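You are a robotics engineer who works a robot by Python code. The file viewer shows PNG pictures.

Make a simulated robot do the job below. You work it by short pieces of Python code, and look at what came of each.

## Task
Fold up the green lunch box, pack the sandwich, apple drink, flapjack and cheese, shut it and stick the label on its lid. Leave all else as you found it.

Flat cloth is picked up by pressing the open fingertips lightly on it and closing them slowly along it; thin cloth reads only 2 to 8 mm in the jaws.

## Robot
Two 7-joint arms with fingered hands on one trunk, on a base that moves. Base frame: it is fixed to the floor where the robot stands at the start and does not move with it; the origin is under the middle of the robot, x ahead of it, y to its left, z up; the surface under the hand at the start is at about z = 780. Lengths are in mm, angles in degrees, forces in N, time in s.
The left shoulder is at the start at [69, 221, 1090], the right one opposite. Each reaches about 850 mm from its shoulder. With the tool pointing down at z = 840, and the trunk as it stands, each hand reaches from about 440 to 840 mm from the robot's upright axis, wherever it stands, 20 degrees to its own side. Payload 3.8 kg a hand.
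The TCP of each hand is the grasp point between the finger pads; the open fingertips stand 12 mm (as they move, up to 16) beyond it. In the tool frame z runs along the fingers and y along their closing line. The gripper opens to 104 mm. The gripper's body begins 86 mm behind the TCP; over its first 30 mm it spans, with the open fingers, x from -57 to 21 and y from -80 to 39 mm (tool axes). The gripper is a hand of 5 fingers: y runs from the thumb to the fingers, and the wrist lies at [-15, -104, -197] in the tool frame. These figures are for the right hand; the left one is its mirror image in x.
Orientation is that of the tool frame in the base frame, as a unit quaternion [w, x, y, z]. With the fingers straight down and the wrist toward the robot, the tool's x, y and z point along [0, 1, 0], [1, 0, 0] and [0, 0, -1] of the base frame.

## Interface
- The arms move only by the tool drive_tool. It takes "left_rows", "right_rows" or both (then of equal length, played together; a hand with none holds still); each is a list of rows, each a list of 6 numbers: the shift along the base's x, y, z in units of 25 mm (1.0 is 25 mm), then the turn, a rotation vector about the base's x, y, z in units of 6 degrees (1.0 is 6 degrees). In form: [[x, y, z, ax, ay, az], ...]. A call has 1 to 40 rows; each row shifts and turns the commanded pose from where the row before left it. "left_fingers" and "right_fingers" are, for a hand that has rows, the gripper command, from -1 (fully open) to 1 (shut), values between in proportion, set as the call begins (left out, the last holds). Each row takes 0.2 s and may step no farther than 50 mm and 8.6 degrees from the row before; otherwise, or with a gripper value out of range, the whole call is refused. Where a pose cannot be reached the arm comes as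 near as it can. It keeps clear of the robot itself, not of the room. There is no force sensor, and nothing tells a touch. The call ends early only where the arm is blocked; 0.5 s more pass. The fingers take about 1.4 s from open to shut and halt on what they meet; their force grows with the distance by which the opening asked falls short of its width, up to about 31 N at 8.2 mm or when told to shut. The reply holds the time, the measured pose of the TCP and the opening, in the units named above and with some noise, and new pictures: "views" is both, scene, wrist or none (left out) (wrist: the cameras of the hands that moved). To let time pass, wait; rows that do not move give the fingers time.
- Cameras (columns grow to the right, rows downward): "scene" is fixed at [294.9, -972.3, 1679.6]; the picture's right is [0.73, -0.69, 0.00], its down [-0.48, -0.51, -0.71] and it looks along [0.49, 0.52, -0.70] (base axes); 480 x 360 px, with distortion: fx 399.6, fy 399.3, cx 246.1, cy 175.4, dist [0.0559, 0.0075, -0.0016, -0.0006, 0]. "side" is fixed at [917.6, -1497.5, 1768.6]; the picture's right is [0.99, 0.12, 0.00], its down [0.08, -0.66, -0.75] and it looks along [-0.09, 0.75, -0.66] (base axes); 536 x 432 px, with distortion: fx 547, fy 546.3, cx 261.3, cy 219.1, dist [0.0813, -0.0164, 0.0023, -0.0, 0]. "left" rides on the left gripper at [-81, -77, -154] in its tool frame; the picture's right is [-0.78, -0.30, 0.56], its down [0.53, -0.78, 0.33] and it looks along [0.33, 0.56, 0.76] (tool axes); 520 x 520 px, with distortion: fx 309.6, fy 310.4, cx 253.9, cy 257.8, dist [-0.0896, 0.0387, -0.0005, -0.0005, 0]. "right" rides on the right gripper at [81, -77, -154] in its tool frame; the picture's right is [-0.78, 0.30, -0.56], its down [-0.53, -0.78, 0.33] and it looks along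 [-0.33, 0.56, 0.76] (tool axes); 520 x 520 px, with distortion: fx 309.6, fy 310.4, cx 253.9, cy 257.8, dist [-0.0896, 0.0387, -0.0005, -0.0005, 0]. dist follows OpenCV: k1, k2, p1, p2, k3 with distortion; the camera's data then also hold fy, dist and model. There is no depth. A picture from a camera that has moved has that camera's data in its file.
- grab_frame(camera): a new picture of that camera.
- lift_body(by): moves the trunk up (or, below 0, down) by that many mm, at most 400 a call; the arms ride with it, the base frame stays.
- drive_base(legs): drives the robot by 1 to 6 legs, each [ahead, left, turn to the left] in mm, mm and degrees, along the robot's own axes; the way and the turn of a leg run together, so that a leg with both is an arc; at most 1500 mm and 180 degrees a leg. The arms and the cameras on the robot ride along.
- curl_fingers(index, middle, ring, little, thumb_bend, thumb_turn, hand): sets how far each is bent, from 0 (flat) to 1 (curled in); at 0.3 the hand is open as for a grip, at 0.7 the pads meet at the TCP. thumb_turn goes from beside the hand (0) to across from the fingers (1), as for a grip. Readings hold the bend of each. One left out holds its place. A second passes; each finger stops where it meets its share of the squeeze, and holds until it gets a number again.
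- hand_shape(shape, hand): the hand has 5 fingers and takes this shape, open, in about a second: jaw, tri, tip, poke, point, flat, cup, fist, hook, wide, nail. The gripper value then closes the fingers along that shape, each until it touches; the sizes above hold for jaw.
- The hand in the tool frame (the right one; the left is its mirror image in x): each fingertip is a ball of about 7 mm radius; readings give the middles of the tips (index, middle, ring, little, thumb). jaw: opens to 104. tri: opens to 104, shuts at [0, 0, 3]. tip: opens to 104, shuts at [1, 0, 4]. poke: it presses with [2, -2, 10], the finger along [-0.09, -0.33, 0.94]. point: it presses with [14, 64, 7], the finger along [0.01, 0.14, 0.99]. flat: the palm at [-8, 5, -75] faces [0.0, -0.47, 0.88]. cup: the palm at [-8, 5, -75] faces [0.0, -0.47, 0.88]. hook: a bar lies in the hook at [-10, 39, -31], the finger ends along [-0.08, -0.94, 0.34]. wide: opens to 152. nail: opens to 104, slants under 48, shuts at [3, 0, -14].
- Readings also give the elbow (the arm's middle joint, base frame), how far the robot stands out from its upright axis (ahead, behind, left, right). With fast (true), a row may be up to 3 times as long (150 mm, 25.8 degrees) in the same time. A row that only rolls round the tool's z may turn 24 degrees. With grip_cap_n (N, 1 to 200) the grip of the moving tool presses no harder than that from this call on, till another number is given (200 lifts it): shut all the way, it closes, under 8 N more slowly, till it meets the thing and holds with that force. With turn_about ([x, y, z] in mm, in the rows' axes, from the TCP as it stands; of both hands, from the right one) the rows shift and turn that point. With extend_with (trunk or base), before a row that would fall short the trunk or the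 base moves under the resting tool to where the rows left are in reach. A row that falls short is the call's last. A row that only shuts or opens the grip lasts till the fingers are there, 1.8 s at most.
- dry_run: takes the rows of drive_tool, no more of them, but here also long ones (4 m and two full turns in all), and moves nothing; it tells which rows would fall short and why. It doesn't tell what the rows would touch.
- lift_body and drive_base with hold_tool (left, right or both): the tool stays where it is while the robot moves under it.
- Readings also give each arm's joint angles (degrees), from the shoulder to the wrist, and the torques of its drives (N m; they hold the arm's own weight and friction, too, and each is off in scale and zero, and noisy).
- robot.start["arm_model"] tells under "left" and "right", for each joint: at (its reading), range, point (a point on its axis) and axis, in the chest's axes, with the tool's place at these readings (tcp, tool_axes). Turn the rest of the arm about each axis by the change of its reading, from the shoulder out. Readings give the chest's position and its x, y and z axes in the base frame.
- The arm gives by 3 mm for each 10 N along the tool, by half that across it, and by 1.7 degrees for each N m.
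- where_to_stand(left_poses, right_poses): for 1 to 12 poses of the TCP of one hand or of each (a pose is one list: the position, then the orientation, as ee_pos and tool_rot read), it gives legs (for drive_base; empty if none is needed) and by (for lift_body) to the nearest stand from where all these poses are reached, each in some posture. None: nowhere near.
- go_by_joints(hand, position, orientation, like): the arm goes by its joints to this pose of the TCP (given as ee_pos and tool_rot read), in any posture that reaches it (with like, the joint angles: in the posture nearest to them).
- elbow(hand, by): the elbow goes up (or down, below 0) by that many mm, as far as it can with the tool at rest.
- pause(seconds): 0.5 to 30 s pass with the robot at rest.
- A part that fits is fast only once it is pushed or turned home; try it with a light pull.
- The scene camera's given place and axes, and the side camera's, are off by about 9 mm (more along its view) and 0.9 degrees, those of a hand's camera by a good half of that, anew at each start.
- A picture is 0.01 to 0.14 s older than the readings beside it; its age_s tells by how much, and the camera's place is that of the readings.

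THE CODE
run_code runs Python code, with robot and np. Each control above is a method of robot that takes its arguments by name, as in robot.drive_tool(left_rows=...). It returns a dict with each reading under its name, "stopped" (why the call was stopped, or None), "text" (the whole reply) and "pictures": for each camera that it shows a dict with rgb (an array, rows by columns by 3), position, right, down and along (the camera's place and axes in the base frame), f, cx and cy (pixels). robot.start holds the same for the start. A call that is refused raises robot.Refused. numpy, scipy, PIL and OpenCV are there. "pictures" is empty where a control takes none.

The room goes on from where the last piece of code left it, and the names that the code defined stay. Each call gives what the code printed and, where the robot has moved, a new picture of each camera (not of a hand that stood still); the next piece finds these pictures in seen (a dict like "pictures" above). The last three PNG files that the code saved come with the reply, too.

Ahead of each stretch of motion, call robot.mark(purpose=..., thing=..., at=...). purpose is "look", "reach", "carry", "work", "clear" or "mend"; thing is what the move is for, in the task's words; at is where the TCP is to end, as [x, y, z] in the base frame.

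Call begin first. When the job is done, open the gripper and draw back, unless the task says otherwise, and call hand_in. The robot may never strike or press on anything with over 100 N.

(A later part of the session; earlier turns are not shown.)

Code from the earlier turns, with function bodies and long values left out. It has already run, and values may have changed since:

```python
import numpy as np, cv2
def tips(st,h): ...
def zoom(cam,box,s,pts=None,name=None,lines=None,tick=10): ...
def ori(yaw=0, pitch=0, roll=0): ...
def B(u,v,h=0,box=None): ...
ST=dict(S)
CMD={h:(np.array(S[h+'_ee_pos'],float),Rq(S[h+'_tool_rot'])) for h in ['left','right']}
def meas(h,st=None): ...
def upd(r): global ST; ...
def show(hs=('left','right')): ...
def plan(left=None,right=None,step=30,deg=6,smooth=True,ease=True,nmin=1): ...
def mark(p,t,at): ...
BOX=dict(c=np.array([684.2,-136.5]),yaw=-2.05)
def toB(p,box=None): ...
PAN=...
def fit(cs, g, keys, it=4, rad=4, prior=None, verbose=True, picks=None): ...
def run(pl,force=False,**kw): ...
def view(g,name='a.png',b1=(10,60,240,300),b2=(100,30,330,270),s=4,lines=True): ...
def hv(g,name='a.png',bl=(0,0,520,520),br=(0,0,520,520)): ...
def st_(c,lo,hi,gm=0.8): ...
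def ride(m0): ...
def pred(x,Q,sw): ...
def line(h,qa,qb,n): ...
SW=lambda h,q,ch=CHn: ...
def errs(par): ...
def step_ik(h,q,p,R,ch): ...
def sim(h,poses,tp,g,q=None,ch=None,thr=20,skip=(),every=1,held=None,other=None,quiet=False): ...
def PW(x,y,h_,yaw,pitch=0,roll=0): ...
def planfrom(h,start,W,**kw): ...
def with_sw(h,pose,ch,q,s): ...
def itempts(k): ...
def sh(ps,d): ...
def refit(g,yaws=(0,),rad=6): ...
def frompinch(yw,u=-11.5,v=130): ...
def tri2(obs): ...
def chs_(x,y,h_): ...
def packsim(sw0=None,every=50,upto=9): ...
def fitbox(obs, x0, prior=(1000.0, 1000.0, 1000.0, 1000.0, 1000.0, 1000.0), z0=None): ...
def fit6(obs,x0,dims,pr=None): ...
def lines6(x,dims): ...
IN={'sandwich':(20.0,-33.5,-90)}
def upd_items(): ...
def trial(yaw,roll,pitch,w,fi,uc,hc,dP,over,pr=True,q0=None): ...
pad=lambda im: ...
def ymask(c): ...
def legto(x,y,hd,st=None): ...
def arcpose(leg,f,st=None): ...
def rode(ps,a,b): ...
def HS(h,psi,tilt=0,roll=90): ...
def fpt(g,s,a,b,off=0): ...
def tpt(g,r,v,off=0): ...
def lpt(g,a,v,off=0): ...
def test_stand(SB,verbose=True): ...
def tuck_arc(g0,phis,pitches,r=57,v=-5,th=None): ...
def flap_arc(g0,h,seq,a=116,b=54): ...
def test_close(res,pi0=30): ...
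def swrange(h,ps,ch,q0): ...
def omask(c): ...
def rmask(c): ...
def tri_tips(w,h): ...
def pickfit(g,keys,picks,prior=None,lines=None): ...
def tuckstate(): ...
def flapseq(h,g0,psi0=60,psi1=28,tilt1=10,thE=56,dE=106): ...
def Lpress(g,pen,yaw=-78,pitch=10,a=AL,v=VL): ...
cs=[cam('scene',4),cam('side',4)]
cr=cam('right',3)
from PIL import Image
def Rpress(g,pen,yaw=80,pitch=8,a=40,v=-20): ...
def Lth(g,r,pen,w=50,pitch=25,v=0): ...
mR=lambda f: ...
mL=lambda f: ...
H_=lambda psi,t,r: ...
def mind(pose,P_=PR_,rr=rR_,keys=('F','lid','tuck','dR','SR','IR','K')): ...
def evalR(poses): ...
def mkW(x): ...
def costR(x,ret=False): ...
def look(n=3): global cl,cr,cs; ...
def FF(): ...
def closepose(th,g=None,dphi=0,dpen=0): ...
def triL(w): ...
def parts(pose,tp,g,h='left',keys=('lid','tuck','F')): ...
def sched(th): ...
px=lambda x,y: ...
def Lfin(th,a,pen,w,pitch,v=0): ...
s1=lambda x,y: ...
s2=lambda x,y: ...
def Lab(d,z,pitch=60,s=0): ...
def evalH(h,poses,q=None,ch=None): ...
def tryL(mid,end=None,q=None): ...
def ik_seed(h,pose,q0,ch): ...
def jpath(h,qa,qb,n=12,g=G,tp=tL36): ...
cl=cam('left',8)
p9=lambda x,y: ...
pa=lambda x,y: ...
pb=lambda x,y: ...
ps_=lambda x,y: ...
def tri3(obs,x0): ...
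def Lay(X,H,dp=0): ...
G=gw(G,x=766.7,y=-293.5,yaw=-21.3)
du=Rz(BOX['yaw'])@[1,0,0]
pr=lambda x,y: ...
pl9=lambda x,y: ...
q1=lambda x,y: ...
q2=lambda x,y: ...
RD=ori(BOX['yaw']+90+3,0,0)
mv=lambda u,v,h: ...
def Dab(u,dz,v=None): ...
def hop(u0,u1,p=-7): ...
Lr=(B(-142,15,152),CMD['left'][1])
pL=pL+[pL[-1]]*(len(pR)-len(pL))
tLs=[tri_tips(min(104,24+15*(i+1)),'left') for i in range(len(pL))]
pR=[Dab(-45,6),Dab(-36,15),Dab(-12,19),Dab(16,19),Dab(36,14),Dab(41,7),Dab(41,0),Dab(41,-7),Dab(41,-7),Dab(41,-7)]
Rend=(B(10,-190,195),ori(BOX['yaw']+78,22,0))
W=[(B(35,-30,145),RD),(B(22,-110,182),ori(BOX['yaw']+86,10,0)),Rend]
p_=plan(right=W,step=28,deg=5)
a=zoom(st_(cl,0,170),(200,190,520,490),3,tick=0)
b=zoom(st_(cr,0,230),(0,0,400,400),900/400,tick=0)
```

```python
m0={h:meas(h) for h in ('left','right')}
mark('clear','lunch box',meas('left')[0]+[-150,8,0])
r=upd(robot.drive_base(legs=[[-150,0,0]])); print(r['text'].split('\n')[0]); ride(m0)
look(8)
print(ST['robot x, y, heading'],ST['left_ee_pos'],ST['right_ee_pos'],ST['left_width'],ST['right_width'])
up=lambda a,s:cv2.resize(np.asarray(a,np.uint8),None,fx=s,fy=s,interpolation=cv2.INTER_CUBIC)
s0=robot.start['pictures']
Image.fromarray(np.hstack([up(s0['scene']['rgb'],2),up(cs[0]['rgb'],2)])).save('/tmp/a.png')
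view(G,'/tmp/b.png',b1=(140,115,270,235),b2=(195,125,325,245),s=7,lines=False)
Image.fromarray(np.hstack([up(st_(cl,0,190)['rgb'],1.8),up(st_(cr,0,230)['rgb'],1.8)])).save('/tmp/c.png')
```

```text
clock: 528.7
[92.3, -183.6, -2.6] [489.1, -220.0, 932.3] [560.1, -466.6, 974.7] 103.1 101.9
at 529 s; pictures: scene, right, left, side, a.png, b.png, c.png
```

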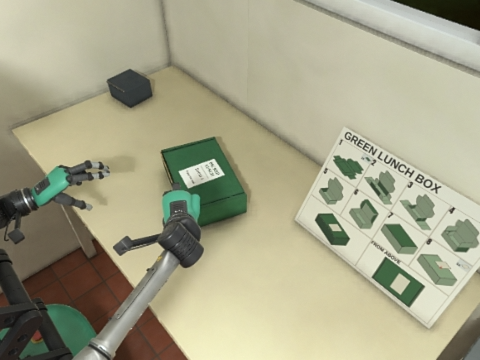

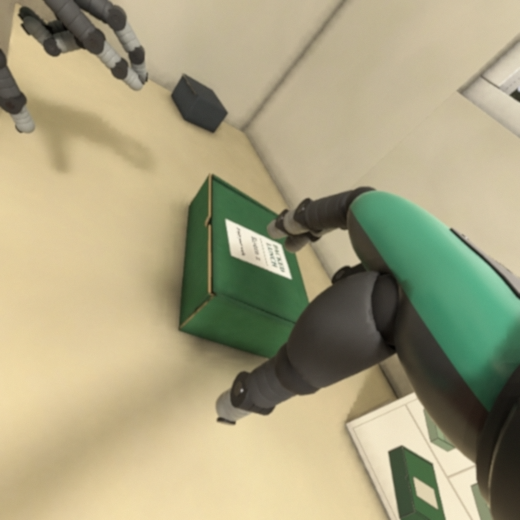

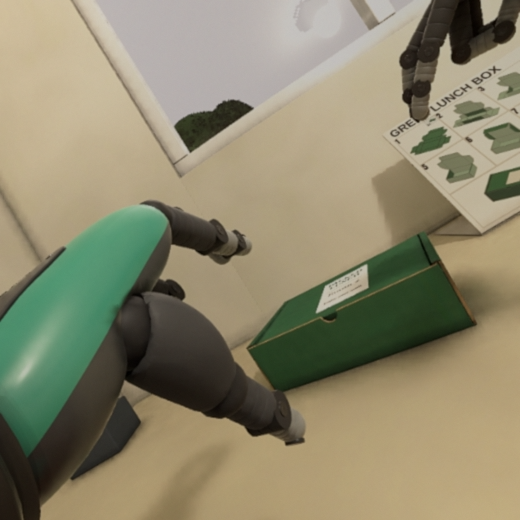

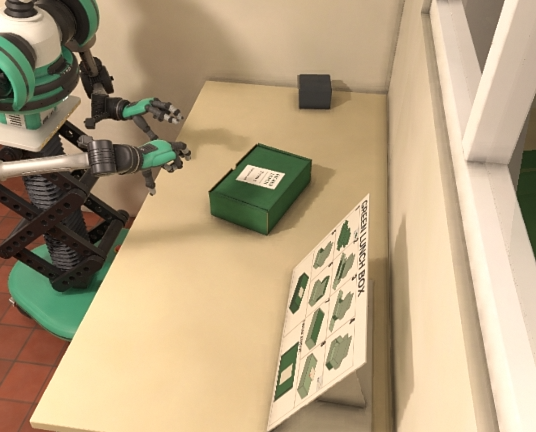

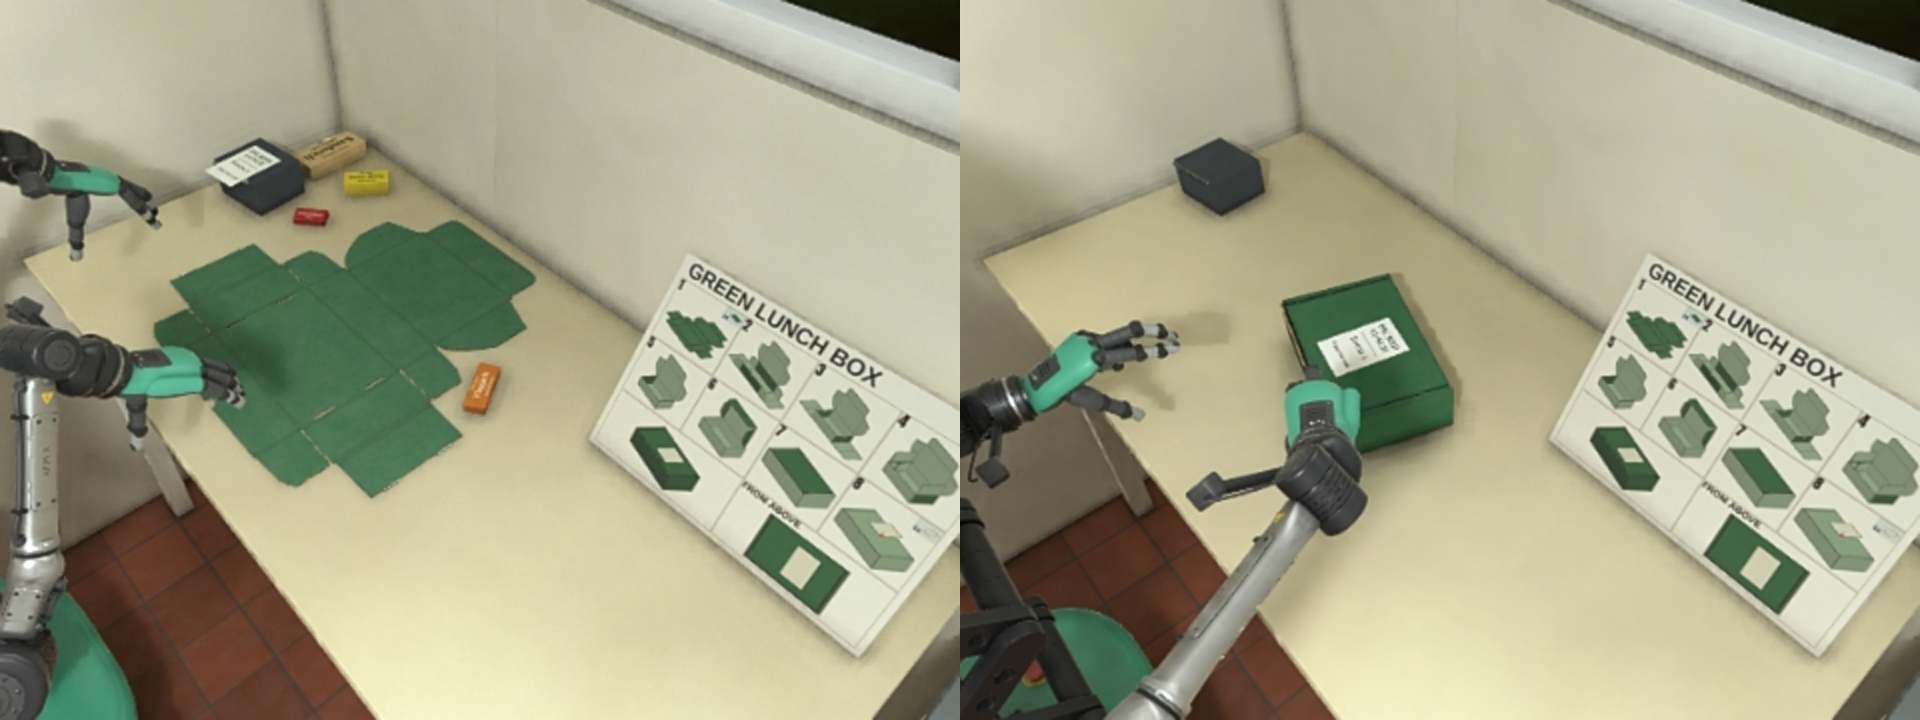

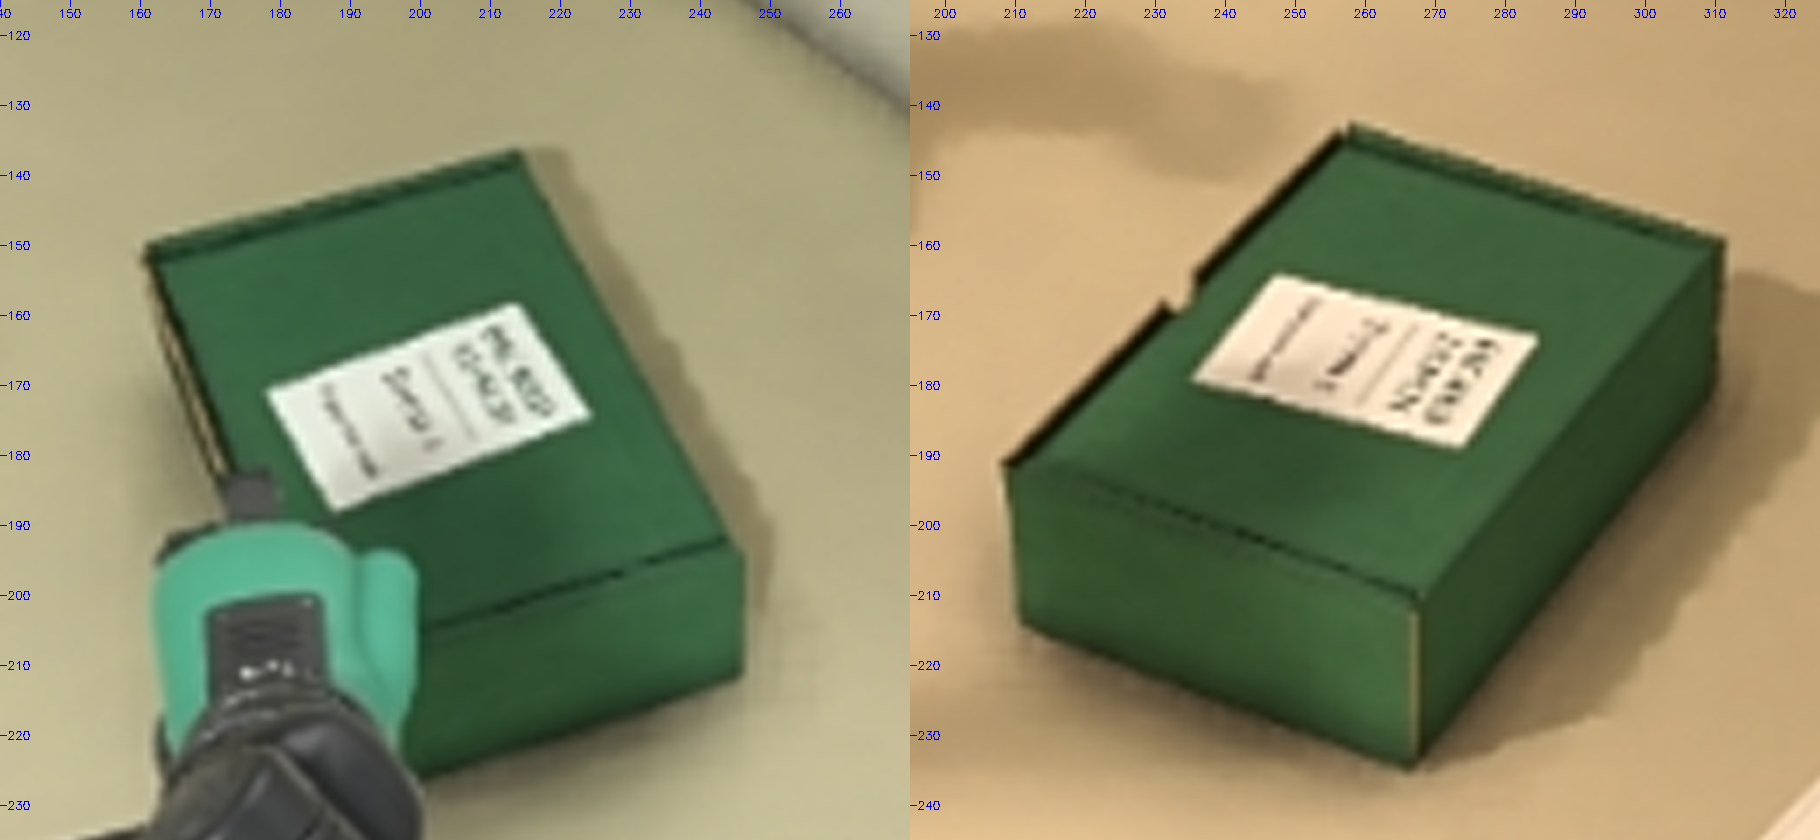

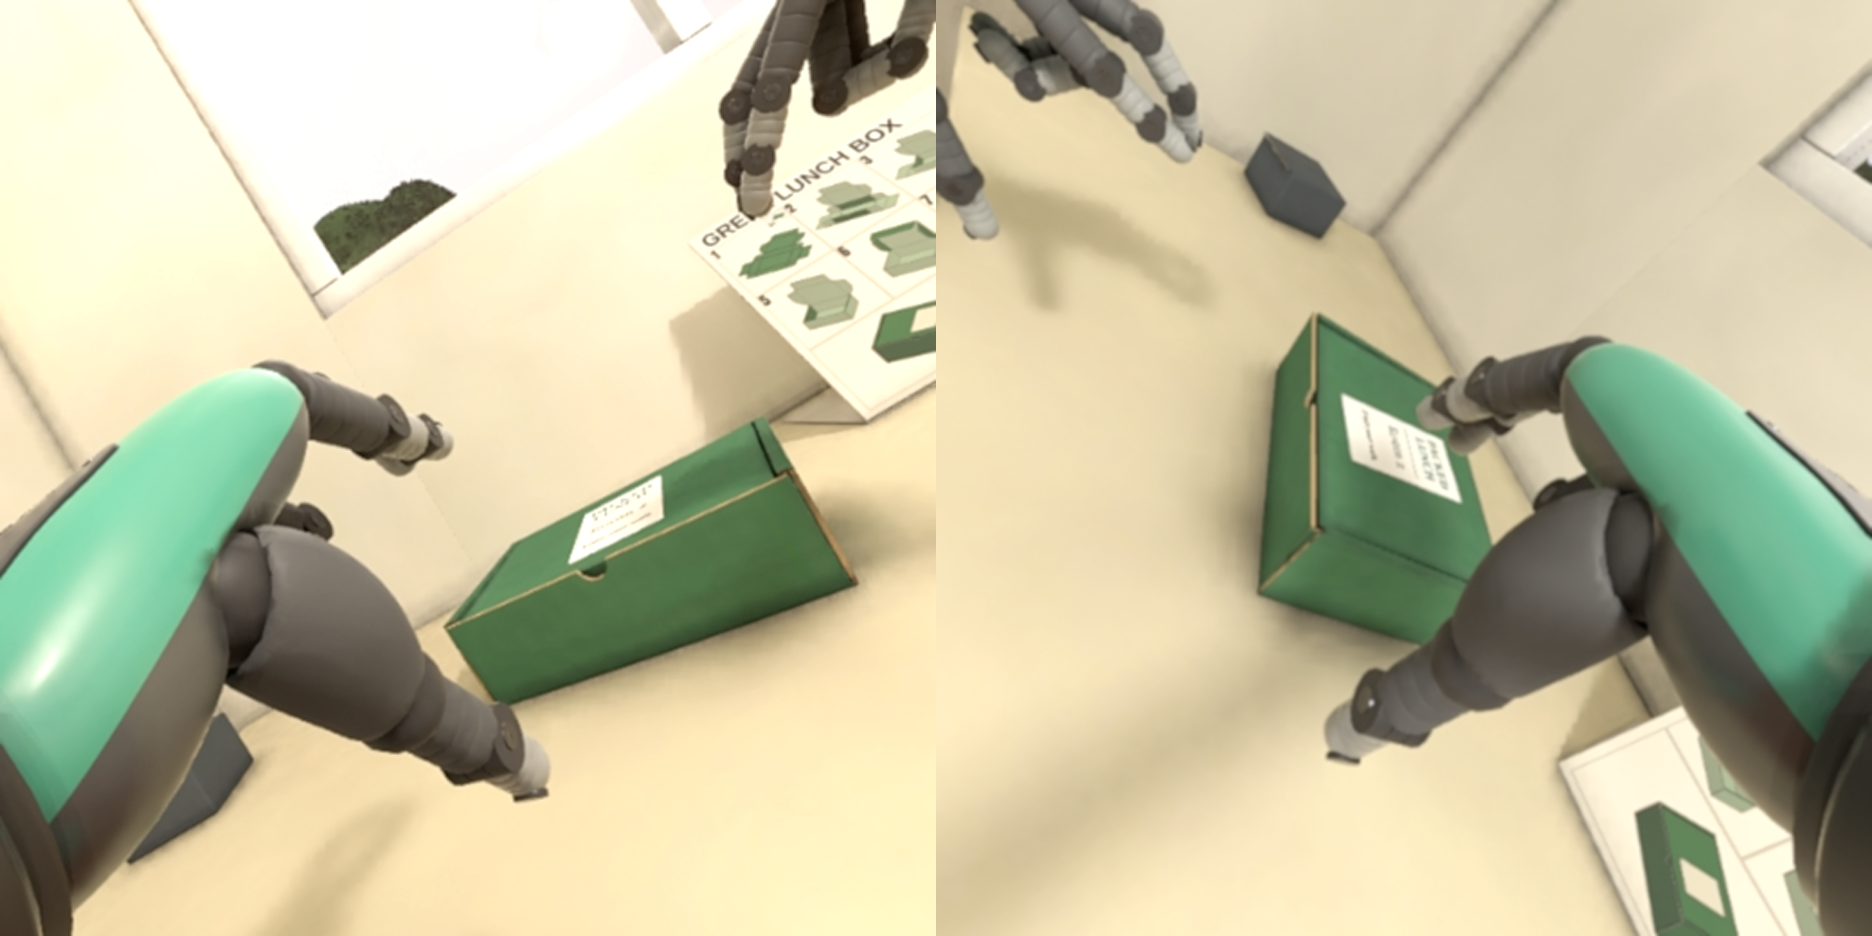

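```python
before=[c['rgb'].astype(float) for c in cs]
r=upd(robot.pause(seconds=5)); look(8)
print('change in box region',[np.abs(c['rgb'].astype(float)-b)[y0:y1,x0:x1].max().round() for c,b,(x0,y0,x1,y1) in zip(cs,before,((160,135,250,182),(205,140,315,235)))])
gS=fit(cs,G,['x','y','yaw'],rad=3); bS={'c':np.array([gS['x'],gS['y']]),'yaw':gS['yaw']}
Q=np.array([toB(tri3([(cs[0],q1(*a)),(cs[1],q2(*b))],B(0,0,80))[0],bS) for a,b in (((264,389),(1277,272)),((335,514),(1189,379)),((594,416),(1464,449)),((517,303),(1541,335)))])
print(np.round(Q,1),'centre',Q.mean(0).round(1),'skew',np.degrees(np.arctan2(*((Q[2]+Q[3]-Q[0]-Q[1])[[1,0]]))).round(1))
view(G,'/tmp/b.png',b1=(140,115,270,235),b2=(195,125,325,245),s=7,lines=False)
```

```text
change in box region [np.float64(7.0), np.float64(12.0)]
451 edge pts, med 0.71 {'x': 765.7, 'y': -290.8, 'yaw': -21.8}
[[-62.8  28.2  78.2]
 [-55.3 -52.5  79.9]
 [ 59.2 -40.   81.4]
 [ 51.6  37.3  81.7]] centre [-1.8 -6.8 80.3] skew 5.4
at 534 s; pictures: scene, side, b.png
```

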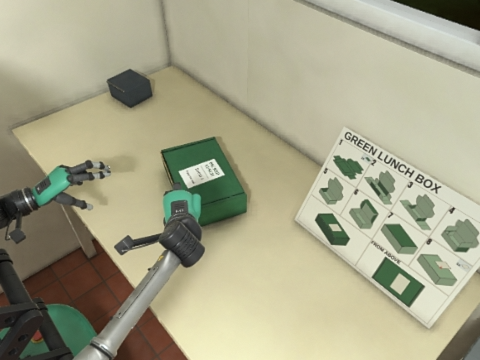

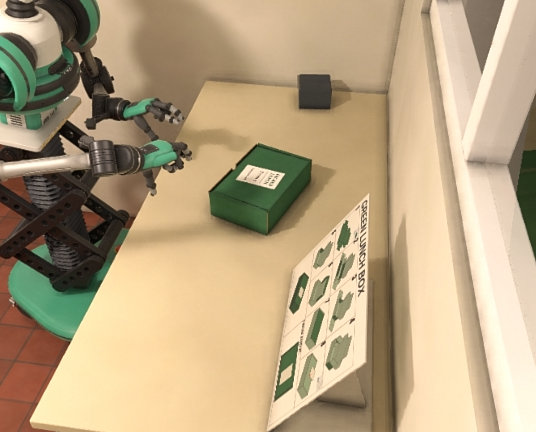

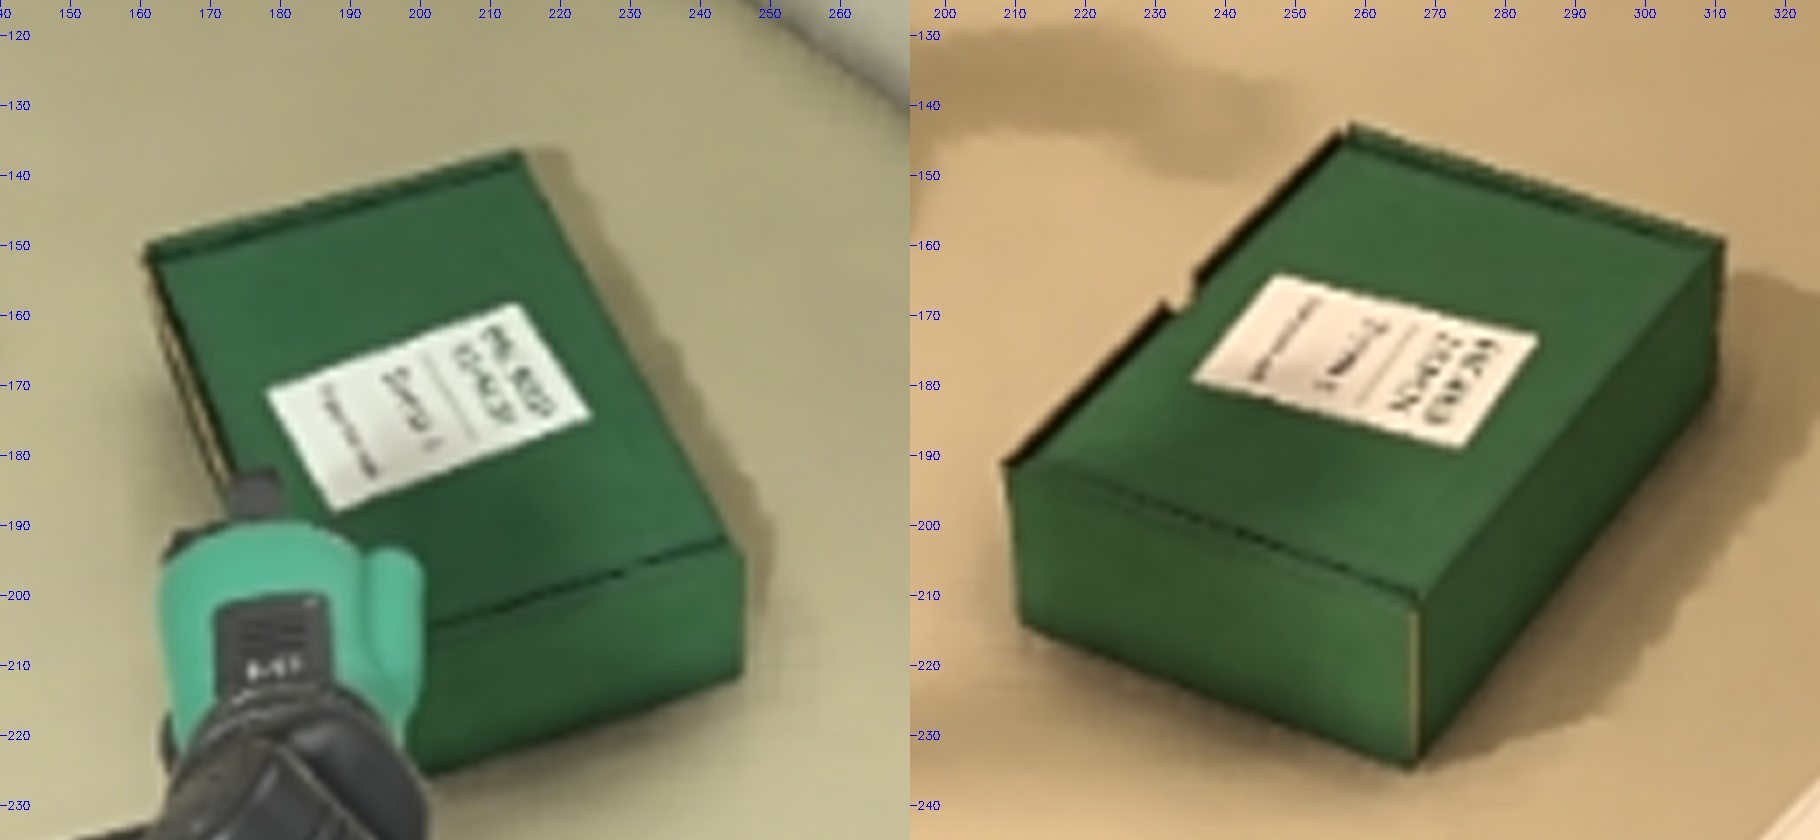

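Request:
hand_in()

```text
Handed in.
```

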